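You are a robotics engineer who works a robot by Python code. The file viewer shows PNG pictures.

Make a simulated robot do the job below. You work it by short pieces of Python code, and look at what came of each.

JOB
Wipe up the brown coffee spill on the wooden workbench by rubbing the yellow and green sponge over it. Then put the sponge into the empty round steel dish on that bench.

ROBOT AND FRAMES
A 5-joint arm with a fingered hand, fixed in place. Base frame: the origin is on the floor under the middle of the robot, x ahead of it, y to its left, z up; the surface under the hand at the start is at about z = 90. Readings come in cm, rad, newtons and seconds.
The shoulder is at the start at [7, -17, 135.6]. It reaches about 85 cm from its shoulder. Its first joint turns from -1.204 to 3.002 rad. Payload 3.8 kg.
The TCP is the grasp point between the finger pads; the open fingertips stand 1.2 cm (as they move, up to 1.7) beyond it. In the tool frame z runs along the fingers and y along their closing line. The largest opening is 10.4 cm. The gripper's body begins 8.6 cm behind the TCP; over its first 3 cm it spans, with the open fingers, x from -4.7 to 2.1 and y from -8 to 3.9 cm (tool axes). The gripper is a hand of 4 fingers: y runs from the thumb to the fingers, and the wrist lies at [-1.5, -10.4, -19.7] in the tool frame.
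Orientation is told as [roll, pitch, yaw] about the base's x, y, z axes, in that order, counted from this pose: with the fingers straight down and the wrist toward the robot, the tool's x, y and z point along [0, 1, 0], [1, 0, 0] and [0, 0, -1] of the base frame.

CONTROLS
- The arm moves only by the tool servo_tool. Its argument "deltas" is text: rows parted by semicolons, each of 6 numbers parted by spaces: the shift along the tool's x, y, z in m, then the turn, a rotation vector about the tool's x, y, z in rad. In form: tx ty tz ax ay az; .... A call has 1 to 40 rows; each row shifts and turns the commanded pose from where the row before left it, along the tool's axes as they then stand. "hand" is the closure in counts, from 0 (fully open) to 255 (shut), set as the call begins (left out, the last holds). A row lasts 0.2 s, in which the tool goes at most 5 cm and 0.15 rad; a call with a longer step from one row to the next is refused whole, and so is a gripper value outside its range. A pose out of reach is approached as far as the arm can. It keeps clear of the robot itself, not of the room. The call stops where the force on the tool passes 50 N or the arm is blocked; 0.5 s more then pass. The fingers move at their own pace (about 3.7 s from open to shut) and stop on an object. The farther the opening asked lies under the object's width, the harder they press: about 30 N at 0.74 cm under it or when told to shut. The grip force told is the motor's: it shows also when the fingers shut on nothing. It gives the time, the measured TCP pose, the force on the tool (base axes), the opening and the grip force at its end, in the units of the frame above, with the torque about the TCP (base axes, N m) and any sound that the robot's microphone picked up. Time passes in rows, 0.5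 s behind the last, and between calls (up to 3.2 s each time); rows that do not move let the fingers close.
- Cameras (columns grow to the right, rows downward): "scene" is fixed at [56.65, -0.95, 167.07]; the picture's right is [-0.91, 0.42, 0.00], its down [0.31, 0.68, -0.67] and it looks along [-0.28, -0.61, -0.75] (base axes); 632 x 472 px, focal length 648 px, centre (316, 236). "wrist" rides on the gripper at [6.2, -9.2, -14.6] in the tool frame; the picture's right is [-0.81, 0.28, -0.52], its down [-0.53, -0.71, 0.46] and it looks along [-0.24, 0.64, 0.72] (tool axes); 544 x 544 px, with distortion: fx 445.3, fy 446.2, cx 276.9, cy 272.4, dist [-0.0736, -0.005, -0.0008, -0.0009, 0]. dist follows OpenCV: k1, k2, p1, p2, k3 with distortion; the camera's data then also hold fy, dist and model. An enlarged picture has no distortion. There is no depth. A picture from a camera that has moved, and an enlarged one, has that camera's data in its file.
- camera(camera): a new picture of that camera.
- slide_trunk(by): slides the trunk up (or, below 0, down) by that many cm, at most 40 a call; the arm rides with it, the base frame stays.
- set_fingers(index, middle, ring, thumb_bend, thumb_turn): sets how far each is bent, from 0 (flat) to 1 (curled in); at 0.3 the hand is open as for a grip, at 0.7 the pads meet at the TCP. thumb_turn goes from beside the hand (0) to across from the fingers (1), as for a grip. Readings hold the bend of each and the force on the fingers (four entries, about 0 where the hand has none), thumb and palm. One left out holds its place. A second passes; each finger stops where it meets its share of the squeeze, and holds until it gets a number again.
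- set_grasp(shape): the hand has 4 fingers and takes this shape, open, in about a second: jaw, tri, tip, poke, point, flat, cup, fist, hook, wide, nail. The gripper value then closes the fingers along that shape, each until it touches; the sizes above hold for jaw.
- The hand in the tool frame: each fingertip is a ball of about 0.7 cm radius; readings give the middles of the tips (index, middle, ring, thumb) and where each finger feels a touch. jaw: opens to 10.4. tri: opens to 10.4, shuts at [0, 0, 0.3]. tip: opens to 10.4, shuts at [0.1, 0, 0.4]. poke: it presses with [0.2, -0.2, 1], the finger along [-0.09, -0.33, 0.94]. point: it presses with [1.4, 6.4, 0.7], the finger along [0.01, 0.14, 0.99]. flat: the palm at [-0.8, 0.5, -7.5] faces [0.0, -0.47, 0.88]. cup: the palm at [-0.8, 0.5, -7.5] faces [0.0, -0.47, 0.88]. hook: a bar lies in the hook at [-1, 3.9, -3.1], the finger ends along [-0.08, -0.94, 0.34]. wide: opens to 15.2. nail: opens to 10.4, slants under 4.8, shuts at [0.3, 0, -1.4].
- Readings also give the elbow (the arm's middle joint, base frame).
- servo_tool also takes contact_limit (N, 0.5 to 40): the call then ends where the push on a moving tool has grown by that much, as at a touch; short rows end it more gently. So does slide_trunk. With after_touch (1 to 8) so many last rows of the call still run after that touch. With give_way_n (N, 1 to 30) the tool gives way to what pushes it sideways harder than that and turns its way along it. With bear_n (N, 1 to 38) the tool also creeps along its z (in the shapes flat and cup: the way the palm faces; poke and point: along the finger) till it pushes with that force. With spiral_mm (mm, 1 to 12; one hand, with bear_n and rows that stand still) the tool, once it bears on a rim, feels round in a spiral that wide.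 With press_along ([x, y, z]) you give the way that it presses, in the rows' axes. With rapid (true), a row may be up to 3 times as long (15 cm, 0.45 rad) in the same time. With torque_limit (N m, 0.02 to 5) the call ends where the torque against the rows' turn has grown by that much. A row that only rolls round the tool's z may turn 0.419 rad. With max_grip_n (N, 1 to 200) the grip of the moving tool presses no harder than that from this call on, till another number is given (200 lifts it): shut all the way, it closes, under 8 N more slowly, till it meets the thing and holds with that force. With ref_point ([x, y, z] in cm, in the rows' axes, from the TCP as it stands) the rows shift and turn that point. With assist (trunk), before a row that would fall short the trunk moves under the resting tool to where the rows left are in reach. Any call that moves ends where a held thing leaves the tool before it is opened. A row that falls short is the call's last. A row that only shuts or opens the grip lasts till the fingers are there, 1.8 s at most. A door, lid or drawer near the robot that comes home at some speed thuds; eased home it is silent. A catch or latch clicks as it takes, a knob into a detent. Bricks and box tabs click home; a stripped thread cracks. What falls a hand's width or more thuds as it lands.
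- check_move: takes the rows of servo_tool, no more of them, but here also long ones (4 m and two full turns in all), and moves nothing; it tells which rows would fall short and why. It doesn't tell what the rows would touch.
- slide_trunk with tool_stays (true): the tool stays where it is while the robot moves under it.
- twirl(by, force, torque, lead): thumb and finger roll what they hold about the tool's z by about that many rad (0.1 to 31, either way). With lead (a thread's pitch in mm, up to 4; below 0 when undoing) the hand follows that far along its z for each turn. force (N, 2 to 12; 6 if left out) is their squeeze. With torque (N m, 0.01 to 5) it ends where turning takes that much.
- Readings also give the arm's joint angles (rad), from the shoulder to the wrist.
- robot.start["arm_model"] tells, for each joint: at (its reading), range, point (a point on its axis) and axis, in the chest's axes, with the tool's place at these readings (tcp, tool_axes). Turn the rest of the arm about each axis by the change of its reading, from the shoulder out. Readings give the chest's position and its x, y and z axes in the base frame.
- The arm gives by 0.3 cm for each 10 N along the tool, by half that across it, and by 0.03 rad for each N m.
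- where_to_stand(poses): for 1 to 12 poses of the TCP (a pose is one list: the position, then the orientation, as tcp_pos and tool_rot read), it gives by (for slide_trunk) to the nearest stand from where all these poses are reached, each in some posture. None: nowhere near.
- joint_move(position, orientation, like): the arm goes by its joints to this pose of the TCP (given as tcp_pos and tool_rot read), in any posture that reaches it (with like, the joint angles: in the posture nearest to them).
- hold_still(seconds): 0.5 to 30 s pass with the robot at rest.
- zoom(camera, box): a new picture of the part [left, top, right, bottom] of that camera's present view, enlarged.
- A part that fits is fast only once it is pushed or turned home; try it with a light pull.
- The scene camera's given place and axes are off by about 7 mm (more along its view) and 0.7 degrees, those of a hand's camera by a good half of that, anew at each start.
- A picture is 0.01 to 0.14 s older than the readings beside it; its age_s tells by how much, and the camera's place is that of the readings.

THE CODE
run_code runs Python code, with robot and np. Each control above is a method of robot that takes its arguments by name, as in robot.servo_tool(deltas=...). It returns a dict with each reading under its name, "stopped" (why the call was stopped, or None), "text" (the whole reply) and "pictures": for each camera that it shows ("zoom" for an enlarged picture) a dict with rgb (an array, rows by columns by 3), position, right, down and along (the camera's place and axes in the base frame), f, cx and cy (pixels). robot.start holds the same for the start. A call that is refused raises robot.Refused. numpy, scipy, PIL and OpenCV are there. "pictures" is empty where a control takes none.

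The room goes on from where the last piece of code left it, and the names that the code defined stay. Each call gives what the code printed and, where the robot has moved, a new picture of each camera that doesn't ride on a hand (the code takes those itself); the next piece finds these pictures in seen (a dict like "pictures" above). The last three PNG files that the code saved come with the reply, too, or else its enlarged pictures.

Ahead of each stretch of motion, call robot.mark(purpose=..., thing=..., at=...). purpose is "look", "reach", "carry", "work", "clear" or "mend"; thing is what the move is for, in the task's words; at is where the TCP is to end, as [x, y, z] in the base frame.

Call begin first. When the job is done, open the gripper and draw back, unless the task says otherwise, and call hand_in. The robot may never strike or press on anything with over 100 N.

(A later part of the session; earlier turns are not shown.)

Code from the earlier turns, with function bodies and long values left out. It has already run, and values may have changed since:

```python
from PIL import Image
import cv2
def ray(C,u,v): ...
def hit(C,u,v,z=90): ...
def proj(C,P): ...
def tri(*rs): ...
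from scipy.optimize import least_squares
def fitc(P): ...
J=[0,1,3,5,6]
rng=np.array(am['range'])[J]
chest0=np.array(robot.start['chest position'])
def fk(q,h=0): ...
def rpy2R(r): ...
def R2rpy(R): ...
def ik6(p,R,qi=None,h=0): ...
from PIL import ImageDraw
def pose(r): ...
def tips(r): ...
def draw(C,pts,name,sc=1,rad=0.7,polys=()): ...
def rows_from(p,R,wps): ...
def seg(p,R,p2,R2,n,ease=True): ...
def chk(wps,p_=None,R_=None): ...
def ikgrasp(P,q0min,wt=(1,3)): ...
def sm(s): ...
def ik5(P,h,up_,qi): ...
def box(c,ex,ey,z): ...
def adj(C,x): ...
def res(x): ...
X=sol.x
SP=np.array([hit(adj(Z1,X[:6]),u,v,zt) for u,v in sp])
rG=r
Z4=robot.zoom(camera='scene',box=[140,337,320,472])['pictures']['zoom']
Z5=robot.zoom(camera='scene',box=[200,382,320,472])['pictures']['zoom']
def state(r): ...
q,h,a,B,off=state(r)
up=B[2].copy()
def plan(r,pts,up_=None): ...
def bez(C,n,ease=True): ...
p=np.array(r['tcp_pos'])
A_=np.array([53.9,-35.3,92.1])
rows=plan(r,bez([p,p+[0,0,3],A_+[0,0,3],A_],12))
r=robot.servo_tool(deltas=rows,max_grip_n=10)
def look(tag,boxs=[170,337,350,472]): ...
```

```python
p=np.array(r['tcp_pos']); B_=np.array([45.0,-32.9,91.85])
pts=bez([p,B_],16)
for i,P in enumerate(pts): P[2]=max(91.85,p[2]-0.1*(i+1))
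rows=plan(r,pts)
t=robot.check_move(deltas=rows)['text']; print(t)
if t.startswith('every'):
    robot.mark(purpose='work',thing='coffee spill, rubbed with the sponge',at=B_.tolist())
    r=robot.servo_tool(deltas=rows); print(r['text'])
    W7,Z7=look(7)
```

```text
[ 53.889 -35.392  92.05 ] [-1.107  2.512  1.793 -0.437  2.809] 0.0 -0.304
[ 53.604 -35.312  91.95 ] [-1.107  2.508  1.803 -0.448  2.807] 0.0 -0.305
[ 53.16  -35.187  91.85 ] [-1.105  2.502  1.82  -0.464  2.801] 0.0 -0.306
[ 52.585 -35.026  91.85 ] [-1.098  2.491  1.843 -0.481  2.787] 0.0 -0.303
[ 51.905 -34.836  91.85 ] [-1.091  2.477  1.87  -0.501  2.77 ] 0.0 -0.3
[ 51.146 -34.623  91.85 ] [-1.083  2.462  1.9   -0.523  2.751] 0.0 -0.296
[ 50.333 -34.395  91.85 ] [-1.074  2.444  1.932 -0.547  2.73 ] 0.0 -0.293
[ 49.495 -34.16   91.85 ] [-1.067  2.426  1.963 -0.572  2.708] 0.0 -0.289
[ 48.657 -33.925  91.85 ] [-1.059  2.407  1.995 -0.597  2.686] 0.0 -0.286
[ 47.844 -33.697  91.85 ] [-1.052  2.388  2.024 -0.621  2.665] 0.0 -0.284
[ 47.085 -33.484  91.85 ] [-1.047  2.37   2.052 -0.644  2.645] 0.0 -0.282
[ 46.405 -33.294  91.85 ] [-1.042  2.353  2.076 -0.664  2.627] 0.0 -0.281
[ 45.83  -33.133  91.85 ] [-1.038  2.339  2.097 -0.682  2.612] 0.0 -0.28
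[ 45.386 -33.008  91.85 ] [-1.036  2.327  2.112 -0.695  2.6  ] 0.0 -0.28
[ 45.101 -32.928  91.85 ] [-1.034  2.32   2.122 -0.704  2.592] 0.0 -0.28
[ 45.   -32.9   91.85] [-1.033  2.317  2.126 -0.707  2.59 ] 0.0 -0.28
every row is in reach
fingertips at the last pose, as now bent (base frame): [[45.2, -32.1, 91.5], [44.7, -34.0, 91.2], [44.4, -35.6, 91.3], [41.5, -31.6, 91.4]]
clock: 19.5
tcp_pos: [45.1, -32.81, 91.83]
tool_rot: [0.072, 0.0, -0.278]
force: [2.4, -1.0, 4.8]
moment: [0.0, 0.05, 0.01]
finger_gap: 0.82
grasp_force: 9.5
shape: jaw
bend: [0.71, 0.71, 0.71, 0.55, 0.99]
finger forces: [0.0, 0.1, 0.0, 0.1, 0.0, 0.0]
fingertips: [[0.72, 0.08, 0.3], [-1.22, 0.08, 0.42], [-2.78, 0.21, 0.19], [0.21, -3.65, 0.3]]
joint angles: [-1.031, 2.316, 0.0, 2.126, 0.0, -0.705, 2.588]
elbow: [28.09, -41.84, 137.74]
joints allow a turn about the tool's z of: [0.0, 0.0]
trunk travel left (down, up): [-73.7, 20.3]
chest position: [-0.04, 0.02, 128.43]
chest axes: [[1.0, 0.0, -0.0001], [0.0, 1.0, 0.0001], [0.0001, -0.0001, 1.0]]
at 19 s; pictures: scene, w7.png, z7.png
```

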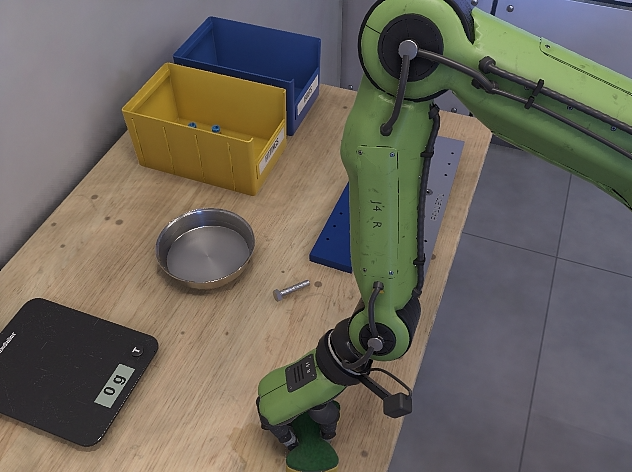

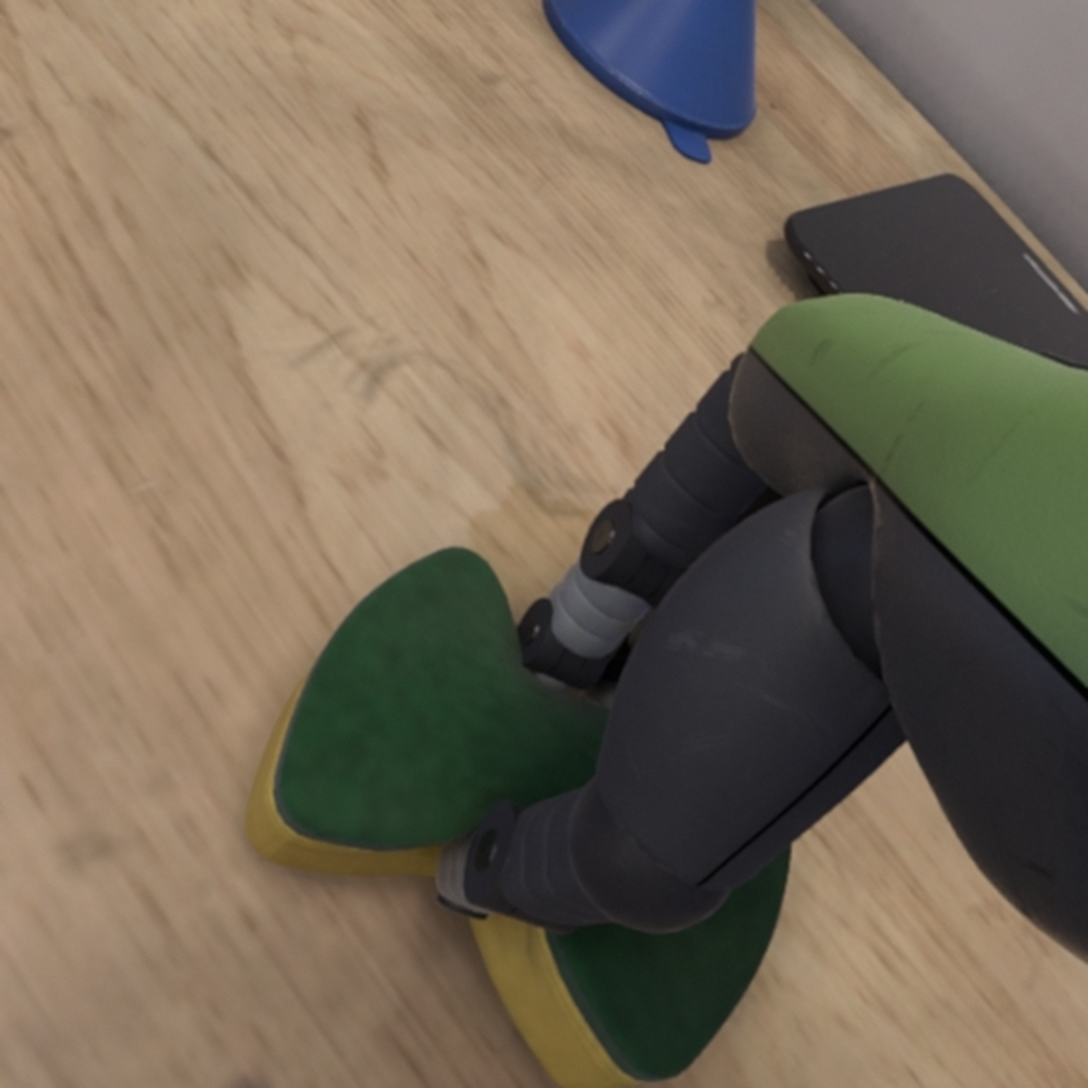

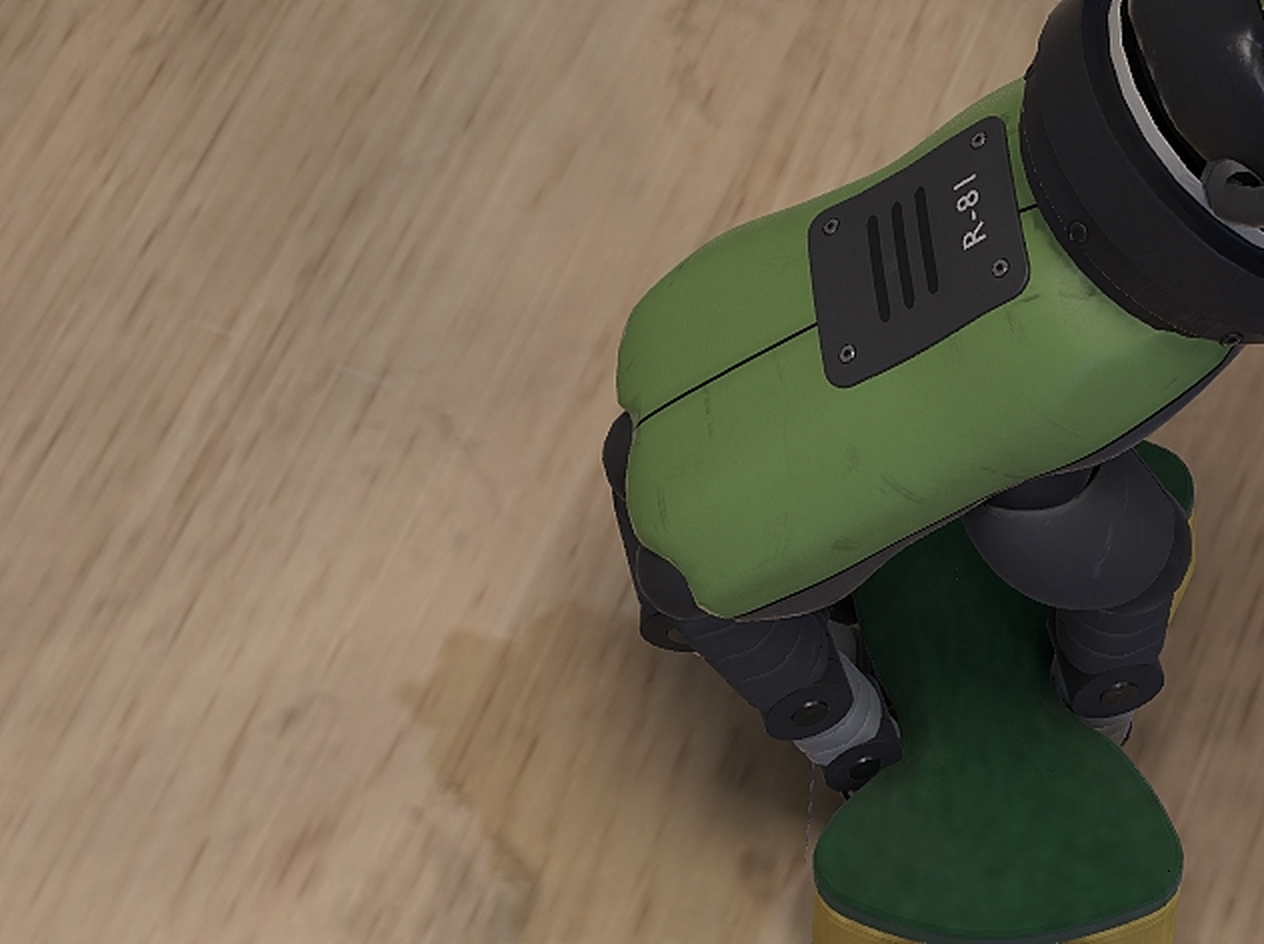

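```python
import io,contextlib
p=np.array(r['tcp_pos']); F_=np.array([56.6,-36.4,91.75]); N_=np.array([44.2,-32.7,91.75])
pts=bez([p,F_],13)+bez([F_,N_],13)+bez([N_,F_],13)
buf=io.StringIO()
with contextlib.redirect_stdout(buf): rows=plan(r,pts)
print('\n'.join(buf.getvalue().split('\n')[12::13]))
t=robot.check_move(deltas=rows)['text']; print(t)
if t.startswith('every'):
    robot.mark(purpose='work',thing='coffee spill, rubbed with the sponge',at=F_.tolist())
    r=robot.servo_tool(deltas=rows); print(r['text'])
    W8,Z8=look(8)
```

```text
[ 56.6  -36.4   91.75] [-1.15   2.555  1.671 -0.357  2.877] 0.0 -0.329
[ 44.2  -32.7   91.75] [-1.028  2.29   2.154 -0.732  2.562] 0.0 -0.28
[ 56.6  -36.4   91.75] [-1.15   2.555  1.671 -0.357  2.877] 0.0 -0.329
every row is in reach
fingertips at the last pose, as now bent (base frame): [[56.7, -35.7, 91.4], [56.1, -37.5, 91.2], [55.8, -39.1, 91.2], [53.1, -35.0, 91.4]]
clock: 27.7
tcp_pos: [56.2, -36.48, 91.7]
tool_rot: [0.076, 0.008, -0.331]
force: [-3.4, 1.3, 5.2]
moment: [0.06, 0.14, 0.04]
finger_gap: 0.9
grasp_force: 10.2
shape: jaw
bend: [0.71, 0.72, 0.71, 0.55, 0.99]
finger forces: [0.1, 0.0, 0.0, 0.0, 0.0, 0.0]
fingertips: [[0.67, -0.1, 0.28], [-1.11, -0.11, 0.37], [-2.82, 0.0, 0.08], [0.25, -3.87, 0.25]]
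joint angles: [-1.152, 2.553, 0.0, 1.669, 0.0, -0.347, 2.88]
elbow: [34.07, -35.97, 137.21]
joints allow a turn about the tool's z of: [0.0, 0.0]
trunk travel left (down, up): [-73.7, 20.3]
chest position: [-0.18, 0.11, 128.51]
chest axes: [[1.0, 0.0, 0.0015], [0.0, 1.0, -0.0005], [-0.0015, 0.0005, 1.0]]
at 28 s; pictures: scene, w8.png, z8.png
```

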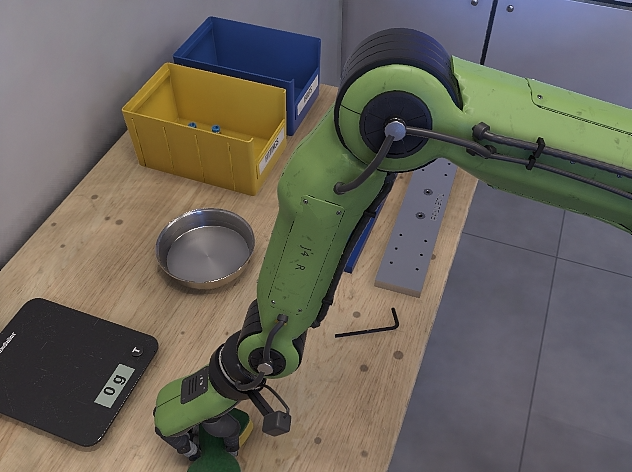

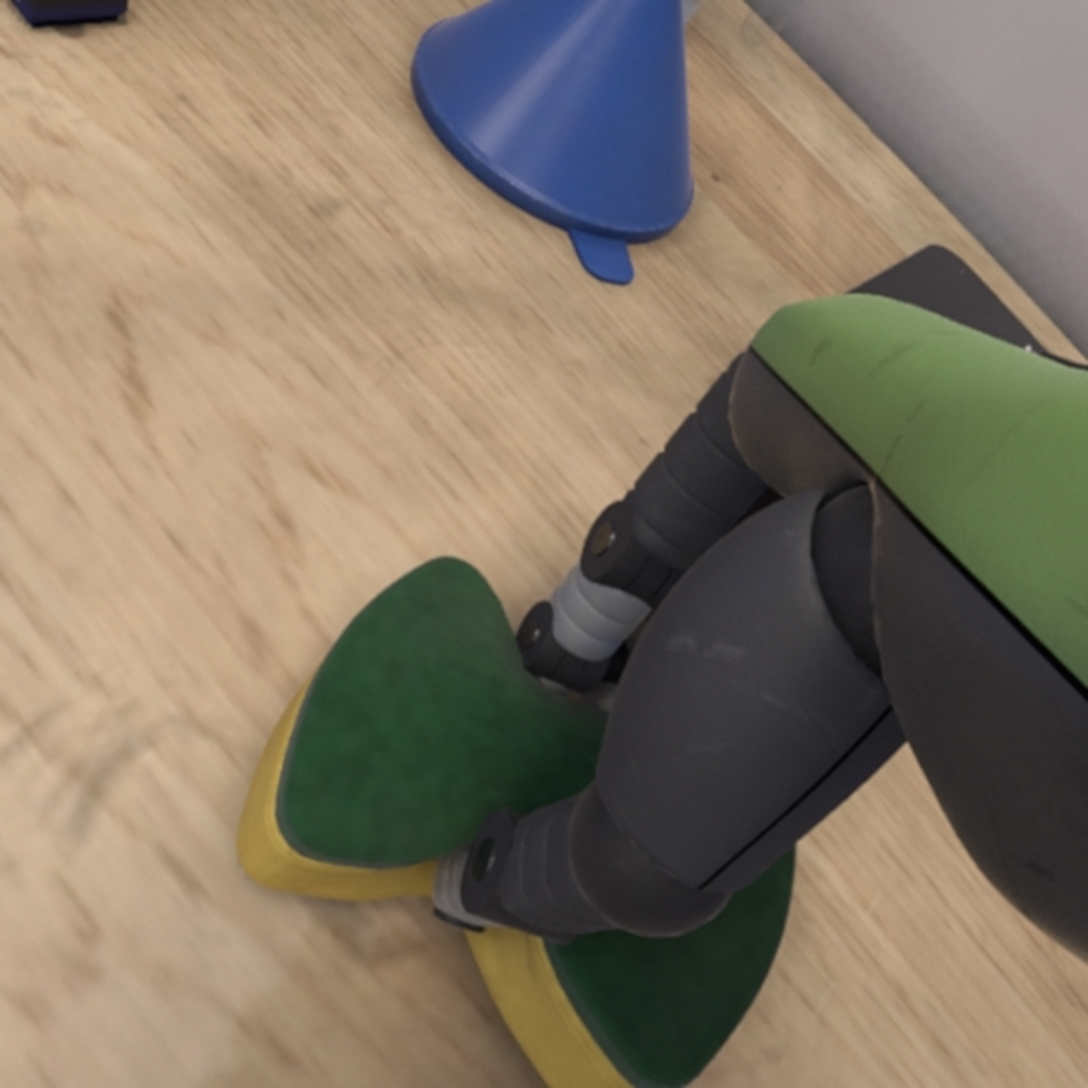

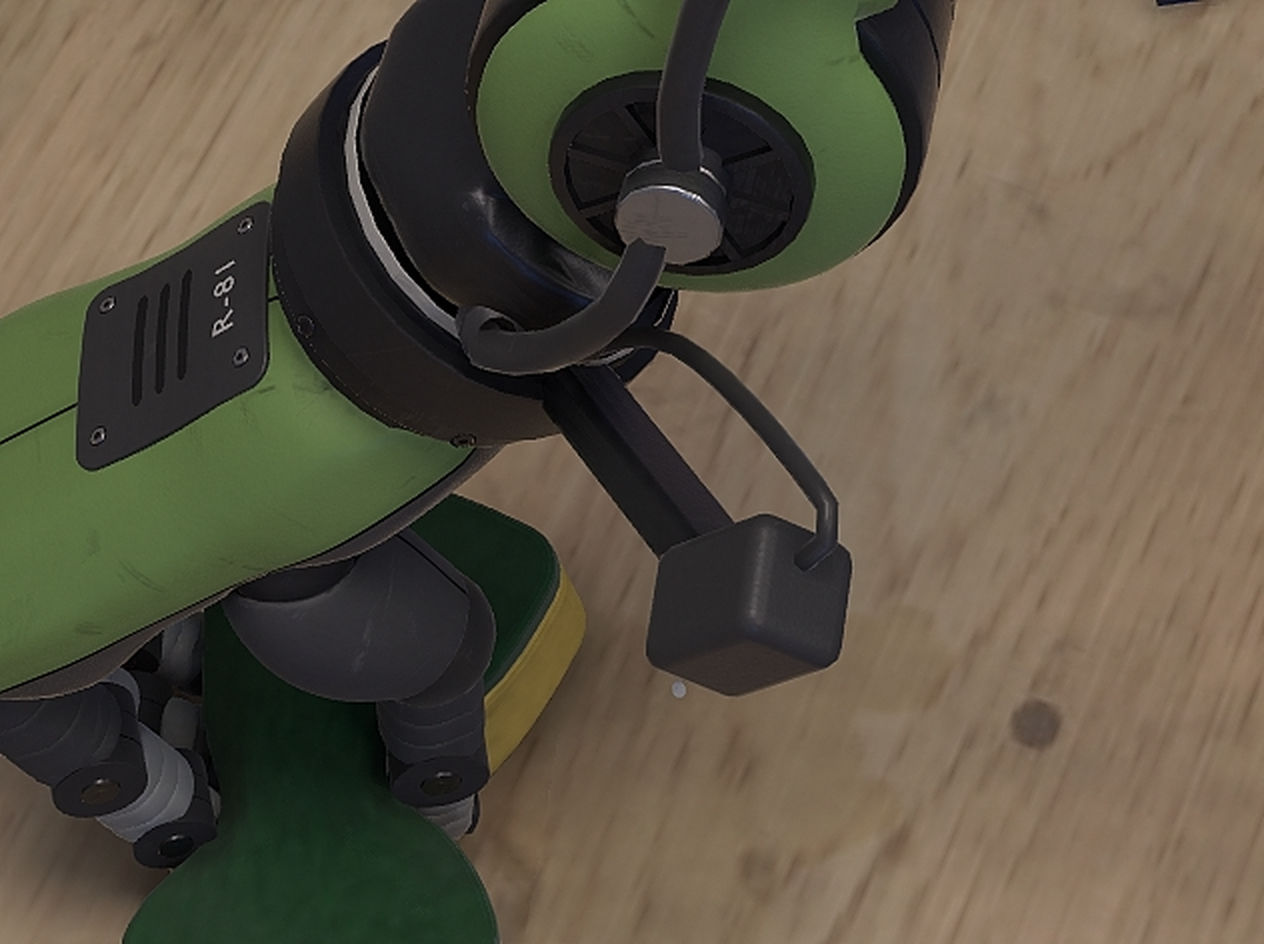

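```python
def chroma(C,s=2):
    a=cv2.GaussianBlur(C['rgb'].astype(np.float32),(0,0),s)+1
    return np.log(a[...,2]/a[...,1])
def showc(Cs,name,lo=-0.36,hi=-0.12):
    im=np.vstack([np.clip((chroma(C)[236:]-lo)/(hi-lo),0,1) for C in Cs])
    Image.fromarray((im*255).astype(np.uint8)).resize((im.shape[1]*2,im.shape[0]*2)).save(name)
showc([Z7,Z8],'c.png')
```

```text
at 28 s; pictures: c.png
```

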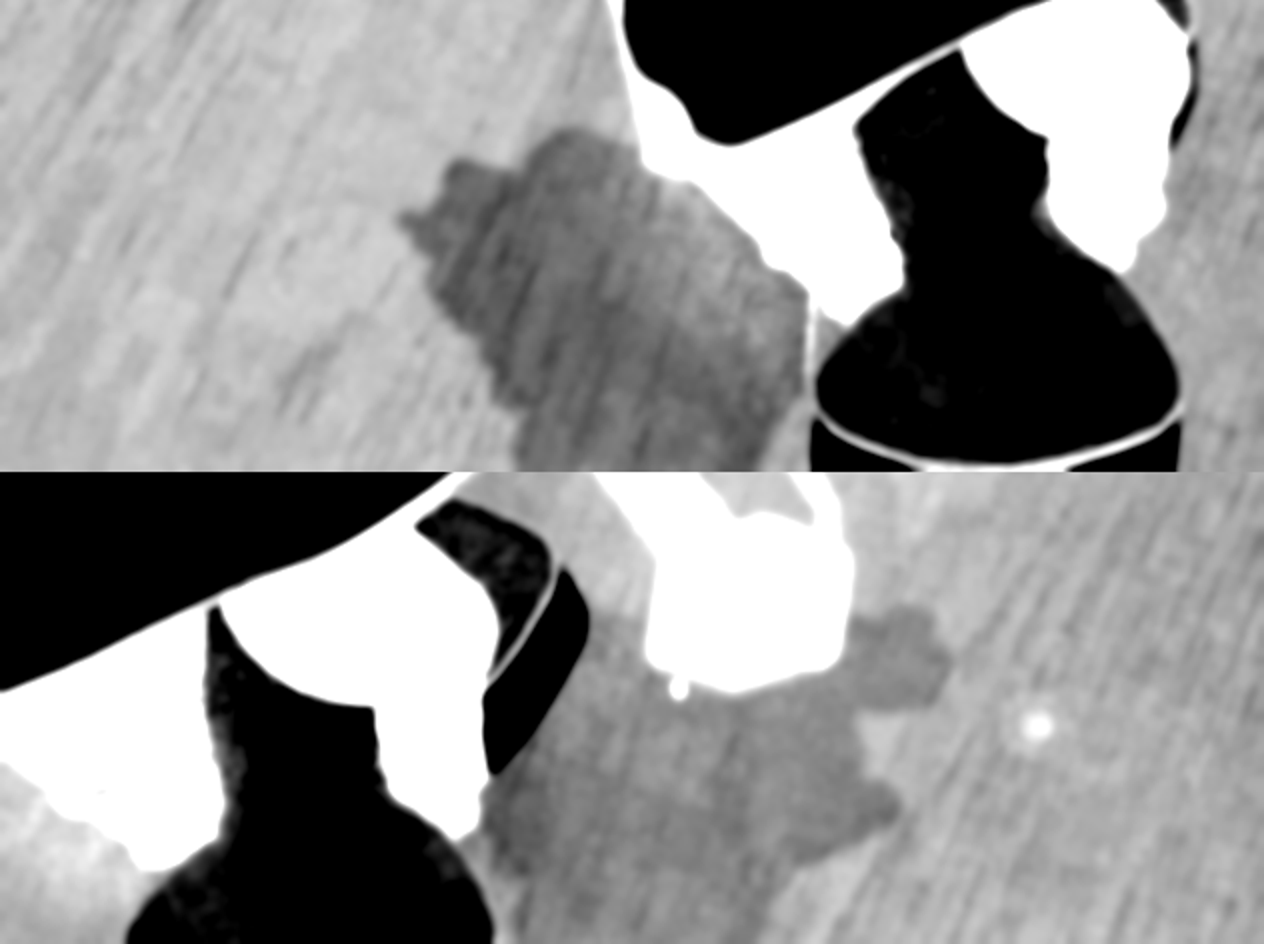

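```python
gx,gy=np.meshgrid(np.arange(60,38,-0.05),np.arange(-43,-23,0.05))
def top(C,scene=True,arr=None):
    D=adj(C,X[:6] if scene else X[6:12]); Q=np.stack([gx,gy,np.full_like(gx,90.02)],-1)-D['position']
    x,y=Q@D['right']/(Q@D['along']),Q@D['down']/(Q@D['along'])
    if D.get('dist') is not None:
        k1,k2=D['dist'][:2]; r_=x*x+y*y; g=1+k1*r_+k2*r_*r_; x,y=x*g,y*g
    return cv2.remap(C['rgb'] if arr is None else arr,(D['cx']+D['f']*x).astype(np.float32),(D['cy']+D.get('fy',D['f'])*y).astype(np.float32),cv2.INTER_LINEAR)
def topc(items,name):
    ims=[np.clip((top(C,s_,chroma(C,1.5))+0.36)/0.24,0,1) for C,s_ in items]
    while len(ims)%2: ims.append(ims[0]*0)
    im=np.vstack([np.hstack(ims[i:i+2]) for i in range(0,len(ims),2)]); im=Image.fromarray((im*255).astype(np.uint8)).convert('RGB'); d=ImageDraw.Draw(im)
    H,Wd=gx.shape
    for k in range(len(items)):
        ox,oy=(k%2)*Wd,(k//2)*H
        for xx in range(40,60,5):
            for yy in range(-40,-24,5):
                u,v=ox+(60-xx)*20,oy+(yy+43)*20; d.ellipse([u-1,v-1,u+1,v+1],fill='red'); d.text((u+2,v),'%d,%d'%(xx,yy),fill='red')
    im.save(name)
topc([(Z7,True),(W7,False),(Z8,True),(W8,False)],'t.png')
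```

```text
at 28 s; pictures: t.png
```

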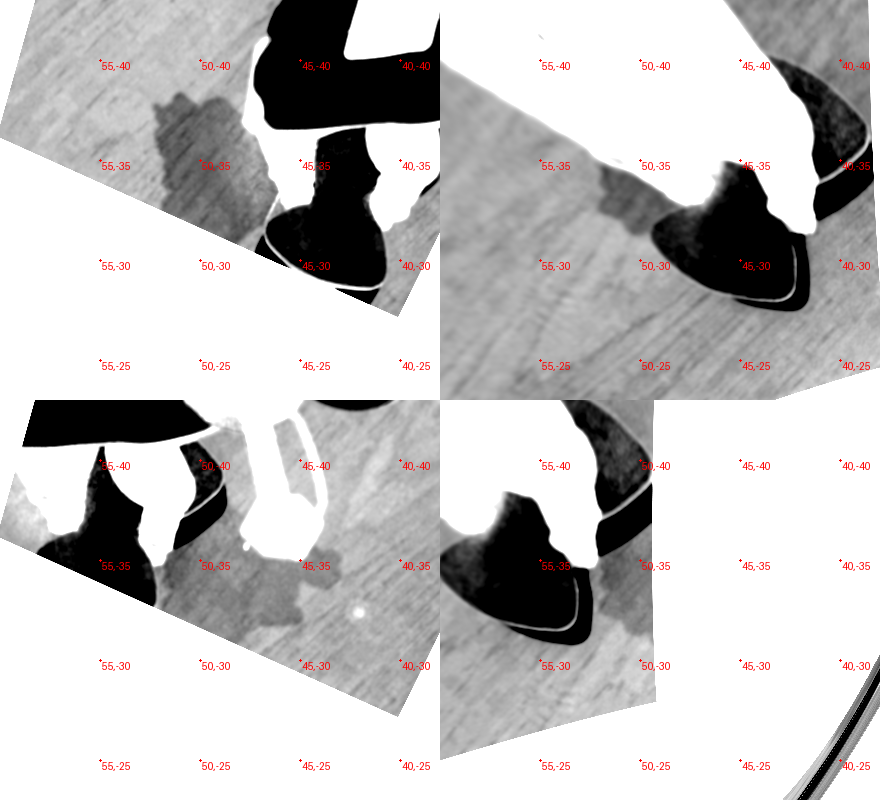

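```python
def plan_from(Pc,r,pts,show=False):
    # plan from the commanded point (the measured one is deflected by the load)
    q,h,a,B,_=state(r); h=-7.19; off=np.array([0.1,0,0.02]); wp=[]
    for P in [Pc]+list(pts):
        q,e=ik5(np.array(P)+off,h,up,q); wp.append(fk(q,h))
        if show or e>0.01: print(np.array(P),q,round(e,3),R2rpy(wp[-1][1])[2].round(3))
    return rows_from(*wp[0],wp[1:])
Pc=np.array([56.45,-36.45,91.68])
N2=np.array([43.8,-32.3,91.55]); F2=np.array([55.6,-35.9,91.55])
pts=bez([Pc,N2],11)+bez([N2,F2],11)+bez([F2,N2],11)
rows=plan_from(Pc,r,pts)
t=robot.check_move(deltas=rows)['text']; print(t)
if t.startswith('every'):
    robot.mark(purpose='work',thing='coffee spill, rubbed with the sponge',at=N2.tolist())
    r=robot.servo_tool(deltas=rows); print(r['text'])
    W9,Z9=look(9); showc([Z7,Z9],'c.png')
```

```text
Traceback (most recent call last):
  File "code20", line 12, in <module>
    rows=plan_from(Pc,r,pts)
  File "code20", line 6, in plan_from
    q,e=ik5(np.array(P)+off,h,up,q); wp.append(fk(q,h))
        ~~~^^^^^^^^^^^^^^^^^^^^^^^^
  File "code7", line 6, in ik5
    r=least_squares(f,qi,bounds=(rng[:,0],rng[:,1])); return r.x,np.abs(r.fun).max()
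ValueError: Initial guess is outside of provided bounds
at 28 s; pictures: none, as the robot has not moved
```

```python
def ik5(P,h,up_,qi):
    def f(q):
        a,B=fk(q,h); return np.r_[a-P,30*(B@up_)[:2]]
    r=least_squares(f,np.clip(qi,rng[:,0]+1e-4,rng[:,1]-1e-4),bounds=(rng[:,0],rng[:,1])); return r.x,np.abs(r.fun).max()
rows=plan_from(Pc,r,pts)
t=robot.check_move(deltas=rows)['text']; print(t)
if t.startswith('every'):
    robot.mark(purpose='work',thing='coffee spill, rubbed with the sponge',at=N2.tolist())
    r=robot.servo_tool(deltas=rows); print(r['text'])
    W9,Z9=look(9); showc([Z7,Z9],'c.png')
```

```text
every row is in reach
fingertips at the last pose, as now bent (base frame): [[43.9, -31.6, 91.3], [43.4, -33.3, 91.0], [43.0, -34.9, 91.2], [40.2, -30.9, 91.2]]
clock: 34.6
tcp_pos: [43.96, -32.39, 91.67]
tool_rot: [0.07, -0.004, -0.296]
force: [4.5, -1.3, 7.6]
moment: [0.02, 0.03, -0.02]
finger_gap: 0.84
grasp_force: 10.5
shape: jaw
bend: [0.71, 0.71, 0.71, 0.55, 0.99]
finger forces: [0.0, 0.0, 0.0, 0.0, 0.0, 0.0]
fingertips: [[0.66, 0.01, 0.29], [-1.12, -0.05, 0.4], [-2.8, 0.12, 0.07], [0.15, -3.6, 0.37]]
joint angles: [-1.044, 2.313, 0.0, 2.166, 0.0, -0.763, 2.601]
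elbow: [28.43, -42.09, 137.6]
joints allow a turn about the tool's z of: [0.0, 0.0]
trunk travel left (down, up): [-73.7, 20.3]
chest position: [-0.06, 0.09, 128.51]
chest axes: [[1.0, 0.0, 0.0], [0.0, 1.0, 0.0], [0.0, 0.0, 1.0]]
at 35 s; pictures: scene, w9.png, z9.png, c.png
```

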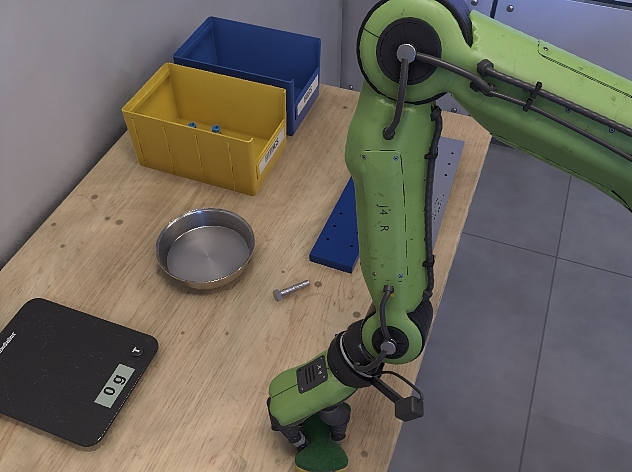

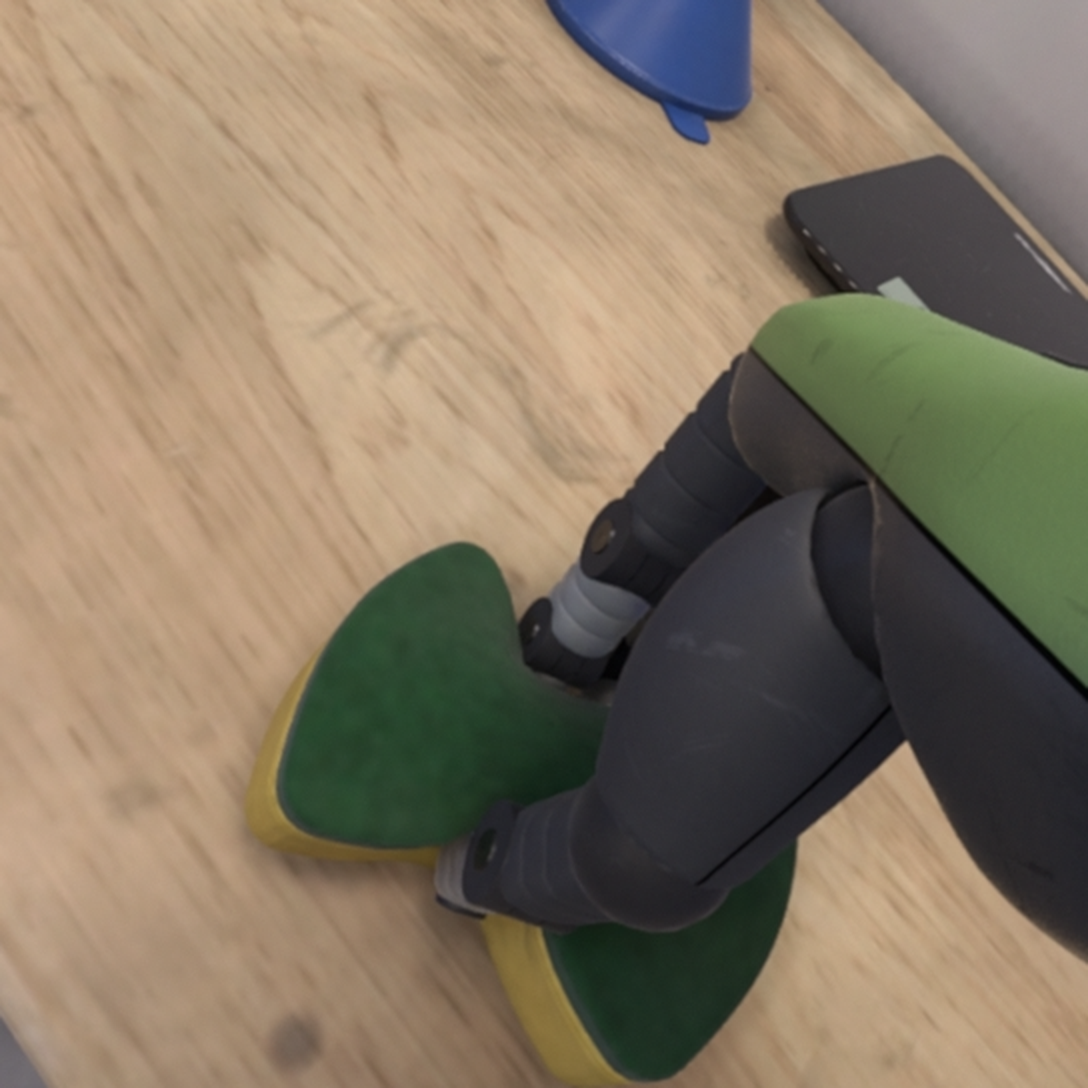

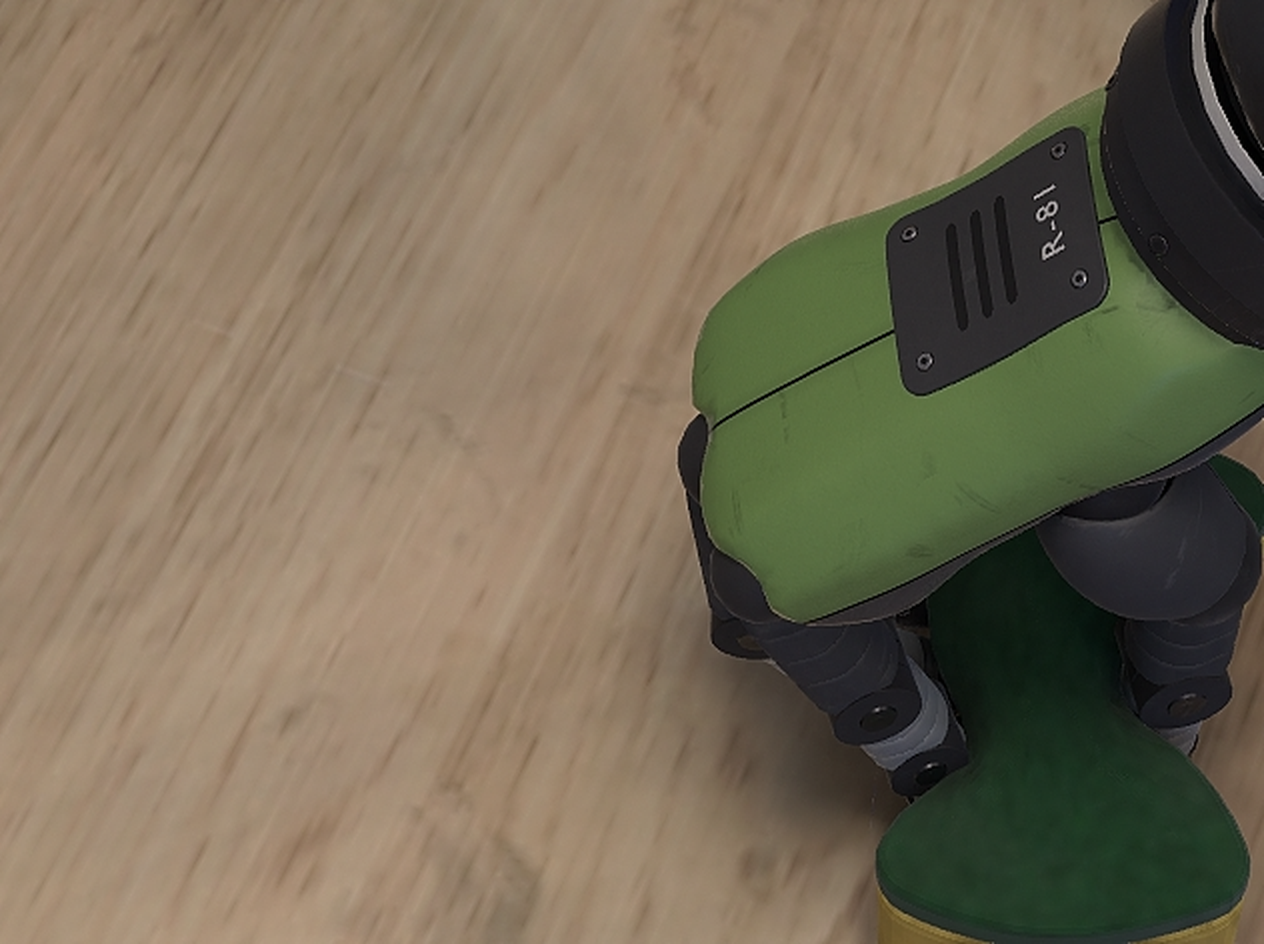

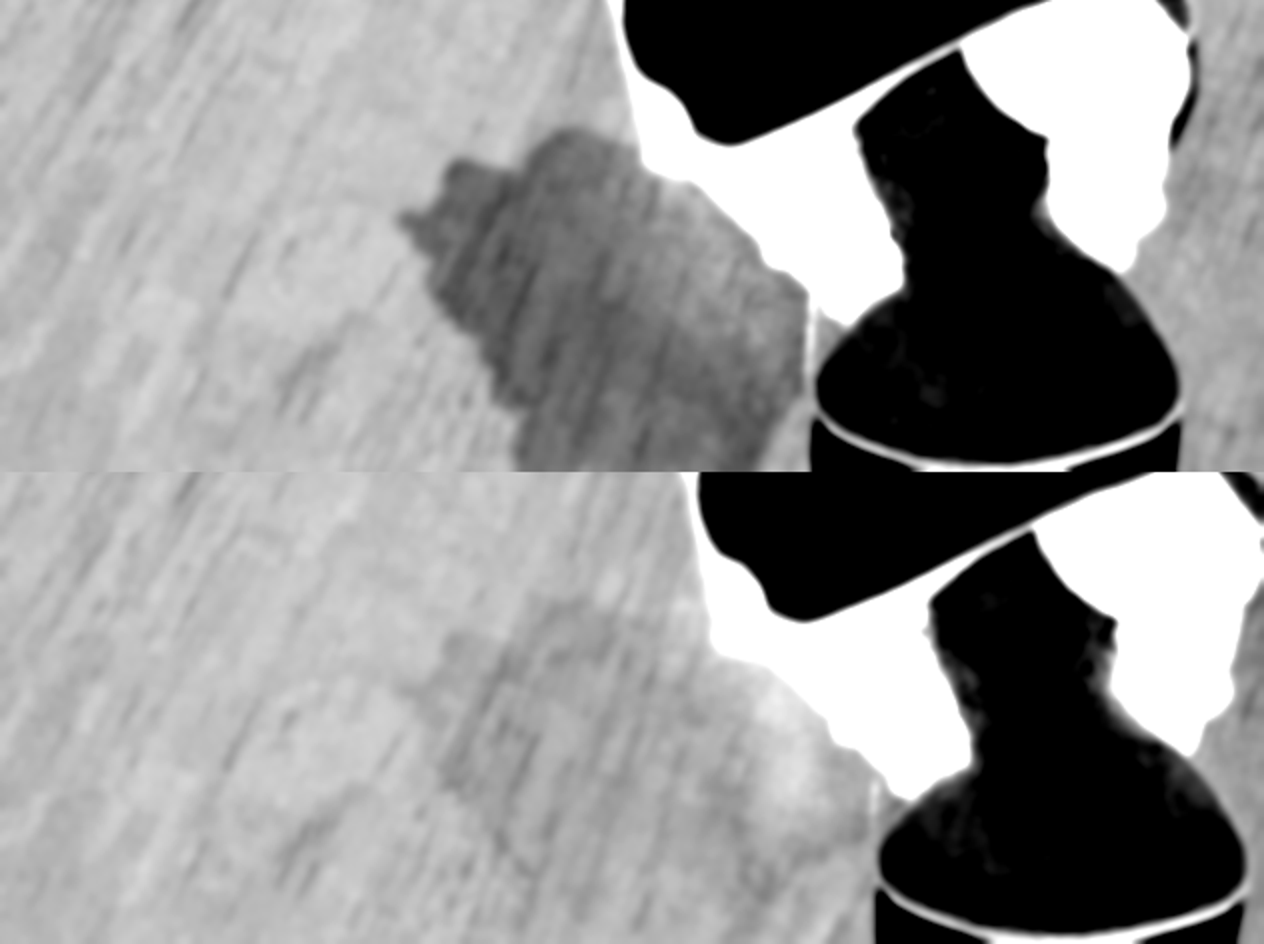

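```python
Pc=N2.copy()
pts=bez([Pc,F2],10)+bez([F2,N2],10)+bez([N2,F2],10)
rows=plan_from(Pc,r,pts)
t=robot.check_move(deltas=rows)['text']; print(t)
if t.startswith('every'):
    robot.mark(purpose='work',thing='coffee spill, rubbed with the sponge',at=F2.tolist())
    r=robot.servo_tool(deltas=rows); print(r['text'])
    W10,Z10=look(10); showc([Z8,Z10],'c.png')
```

```text
every row is in reach
fingertips at the last pose, as now bent (base frame): [[55.9, -35.2, 91.3], [55.3, -36.9, 91.1], [54.8, -38.6, 91.2], [52.3, -34.5, 91.2]]
clock: 40.9
tcp_pos: [55.44, -35.73, 91.71]
tool_rot: [0.076, 0.007, -0.323]
force: [-4.7, 1.7, 6.8]
moment: [0.11, 0.23, -0.02]
finger_gap: 0.98
grasp_force: 10.0
shape: jaw
bend: [0.71, 0.72, 0.72, 0.55, 0.99]
finger forces: [0.1, 0.0, 0.0, 0.0, 0.1, 0.1]
fingertips: [[0.76, -0.18, 0.25], [-1.04, -0.12, 0.29], [-2.77, 0.01, 0.07], [0.23, -4.0, 0.32]]
joint angles: [-1.141, 2.545, 0.0, 1.714, 0.0, -0.38, 2.864]
elbow: [33.81, -36.1, 137.4]
joints allow a turn about the tool's z of: [0.0, 0.0]
trunk travel left (down, up): [-73.7, 20.3]
chest position: [-0.12, 0.12, 128.42]
chest axes: [[1.0, 0.0, 0.0014], [0.0, 1.0, -0.0006], [-0.0014, 0.0006, 1.0]]
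at 41 s; pictures: scene, w10.png, z10.png, c.png
```

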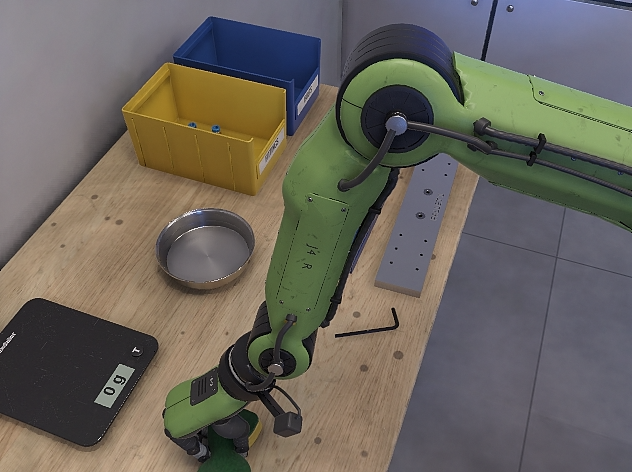

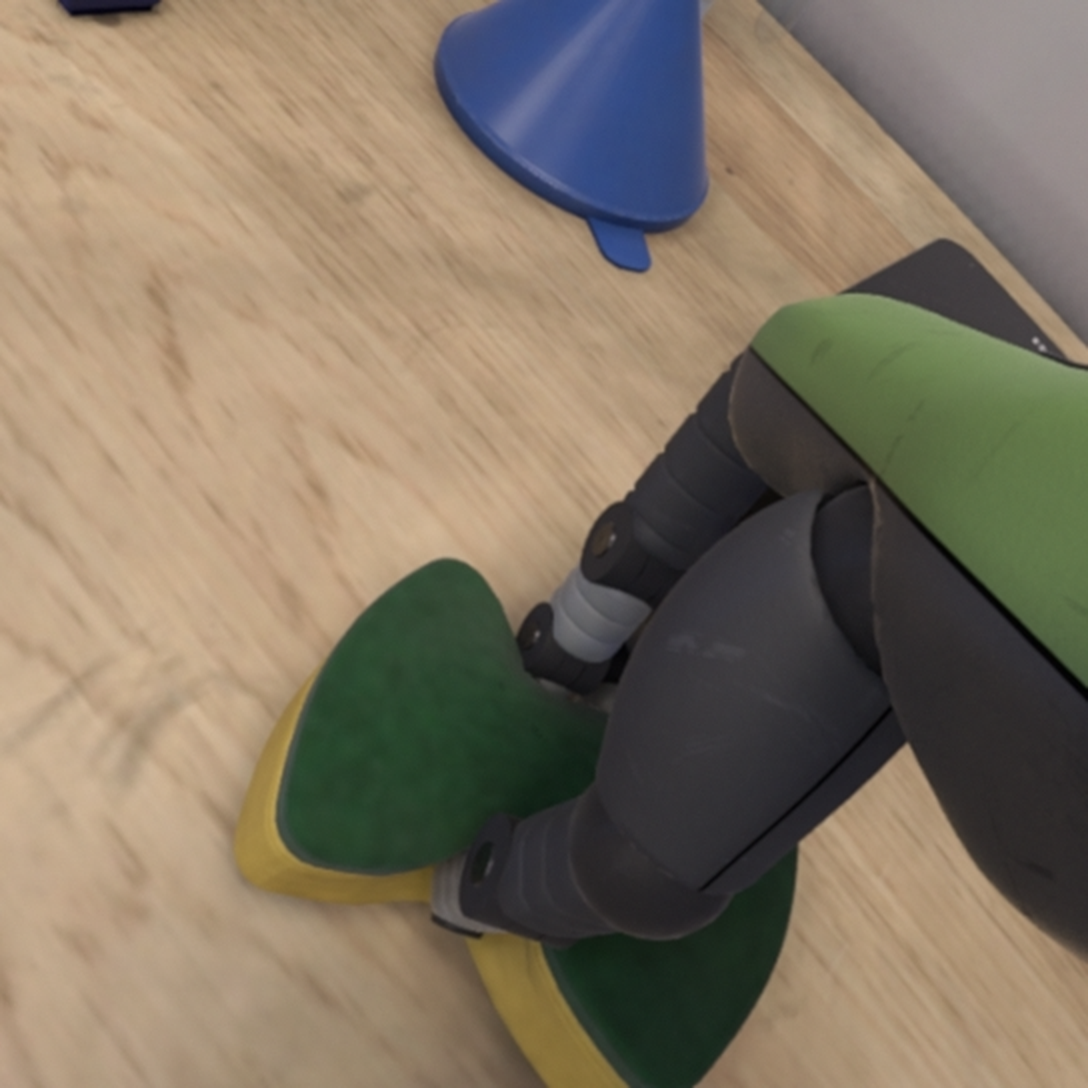

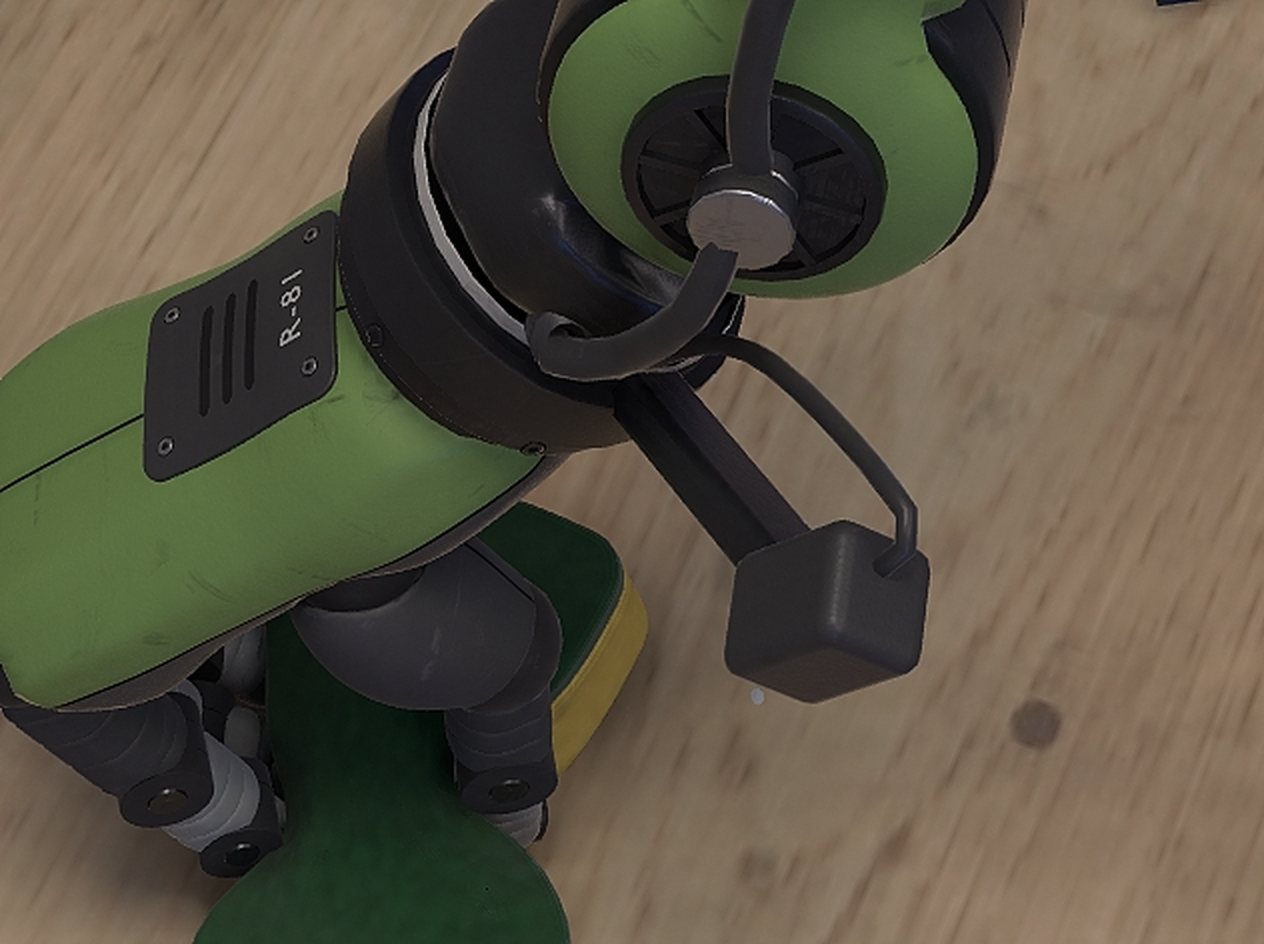

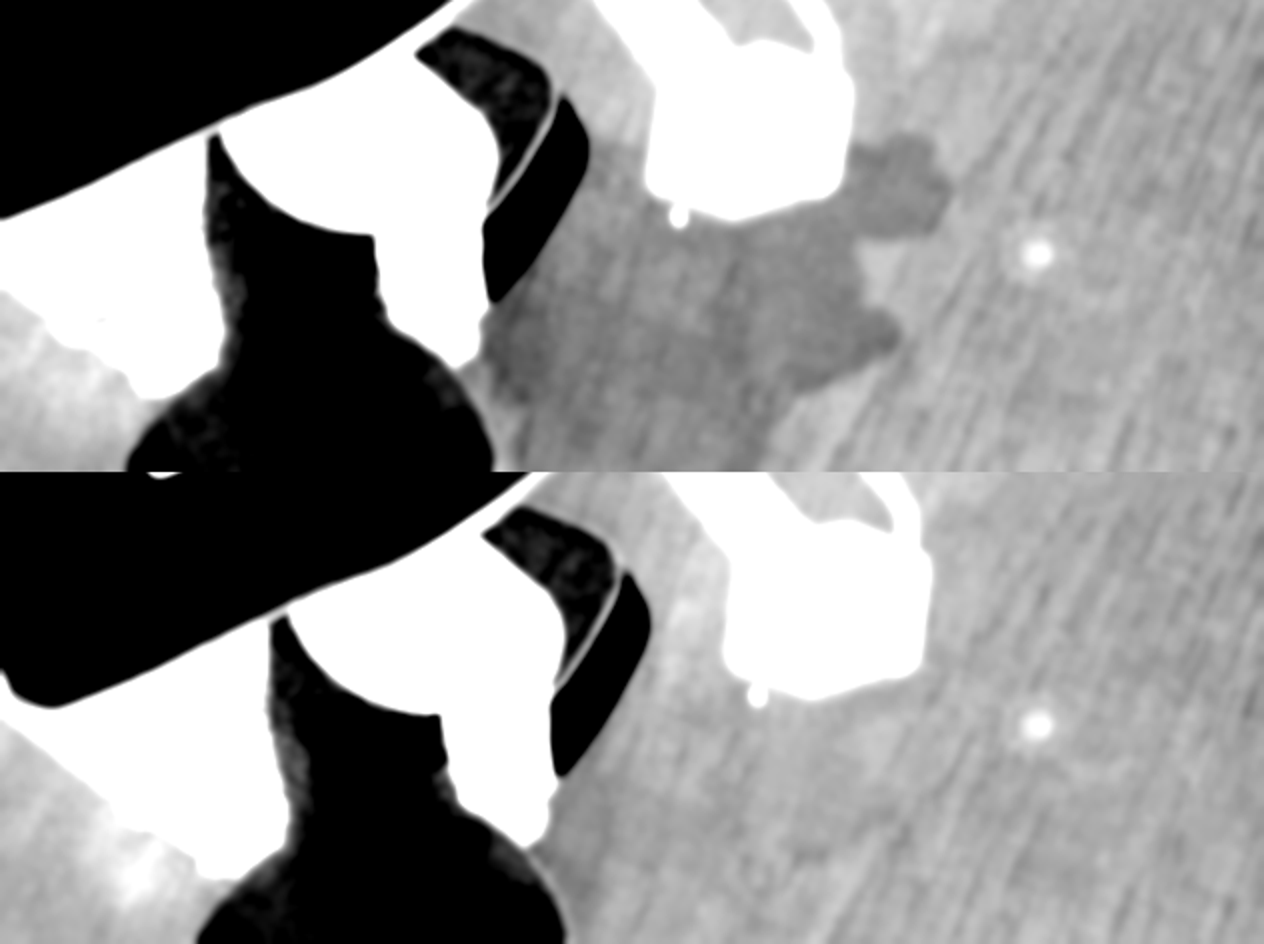

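```python
pG,RG=pose(rG)
cs=np.array([RG.T@(hit(adj(Z4,X[:6]),u/2,v/2,93.1)-pG) for u,v in [(245,545),(580,615),(680,225),(420,640),(530,157)]]); print(cs)
Rf=rpy2R([0,0,rG['tool_rot'][2]]); print(np.array([Rf.T@(hit(adj(Z4,X[:6]),u/2,v/2,93.1)-pG) for u,v in [(245,545),(580,615),(680,225),(420,640),(530,157)]]))
D=np.array([45.35,-66.9,0]); yw=-0.22
exd,eyd=np.array([-np.sin(yw),np.cos(yw),0]),np.array([np.cos(yw),np.sin(yw),0])
T=D+0.6*exd+1.9*eyd+[0,0,98.3]; print(T)
pts=bez([F2,F2+[0.3,-1.5,6.5],[56.5,-53,98.6],T],19)
rows=plan_from(F2,r,pts,True)
print(robot.check_move(deltas=rows)['text'])
```

```text
[[ 2.696  1.166 -0.88 ]
 [ 4.268 -4.859 -0.774]
 [-3.433 -6.307 -1.323]
 [ 4.618 -2.083 -0.746]
 [-5.011 -3.41  -1.433]]
[[ 2.626  1.165 -1.07 ]
 [ 4.203 -4.86  -1.07 ]
 [-3.518 -6.308 -1.07 ]
 [ 4.554 -2.085 -1.07 ]
 [-5.1   -3.411 -1.07 ]]
[ 47.335 -66.729  98.3  ]
[ 55.6  -35.9   91.55] [-1.142  2.547  1.714 -0.393  2.865] 0.0 -0.325
[ 55.607 -35.939  91.705] [-1.137  2.544  1.715 -0.389  2.858] 0.0 -0.322
[ 55.628 -36.079  92.136] [-1.123  2.533  1.717 -0.377  2.839] 0.0 -0.312
[ 55.661 -36.386  92.777] [-1.102  2.515  1.718 -0.357  2.807] 0.0 -0.298
[ 55.7   -36.943  93.553] [-1.076  2.489  1.714 -0.327  2.764] 0.0 -0.279
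[ 55.73  -37.832  94.392] [-1.048  2.454  1.702 -0.286  2.709] 0.0 -0.258
[ 55.73  -39.112  95.227] [-1.02   2.41   1.679 -0.234  2.644] 0.0 -0.233
[ 55.67  -40.811  96.004] [-0.993  2.359  1.643 -0.169  2.57 ] 0.0 -0.207
[ 55.512 -42.918  96.683] [-0.97   2.303  1.593 -0.092  2.492] 0.0 -0.181
[ 55.222 -45.385  97.243] [-0.953  2.247  1.53  -0.008  2.418] 0.0 -0.158
[ 54.767 -48.129  97.675] [-0.944  2.195  1.456  0.077  2.353] 0.0 -0.145
[ 54.13  -51.045  97.986] [-0.942  2.147  1.377  0.158  2.306] 0.0 -0.145
[ 53.309 -54.01   98.188] [-0.946  2.104  1.297  0.228  2.276] 0.0 -0.161
[ 52.327 -56.899  98.303] [-0.955  2.067  1.22   0.285  2.262] 0.0 -0.19
[ 51.236 -59.589  98.354] [-0.966  2.034  1.151  0.329  2.262] 0.0 -0.229
[ 50.11  -61.972  98.362] [-0.979  2.006  1.09   0.363  2.269] 0.0 -0.272
[ 49.047 -63.953  98.347] [-0.99   1.983  1.04   0.387  2.28 ] 0.0 -0.312
[ 48.157 -65.451  98.325] [-1.     1.966  1.003  0.404  2.291] 0.0 -0.346
[ 47.554 -66.398  98.307] [-1.007  1.954  0.979  0.414  2.299] 0.0 -0.369
[ 47.335 -66.729  98.3  ] [-1.009  1.95   0.971  0.417  2.302] 0.0 -0.377
every row is in reach
fingertips at the last pose, as now bent (base frame): [[47.5, -66.0, 97.9], [46.9, -67.7, 97.8], [46.4, -69.3, 97.9], [43.7, -65.1, 97.9]]
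at 41 s; pictures: scene
```

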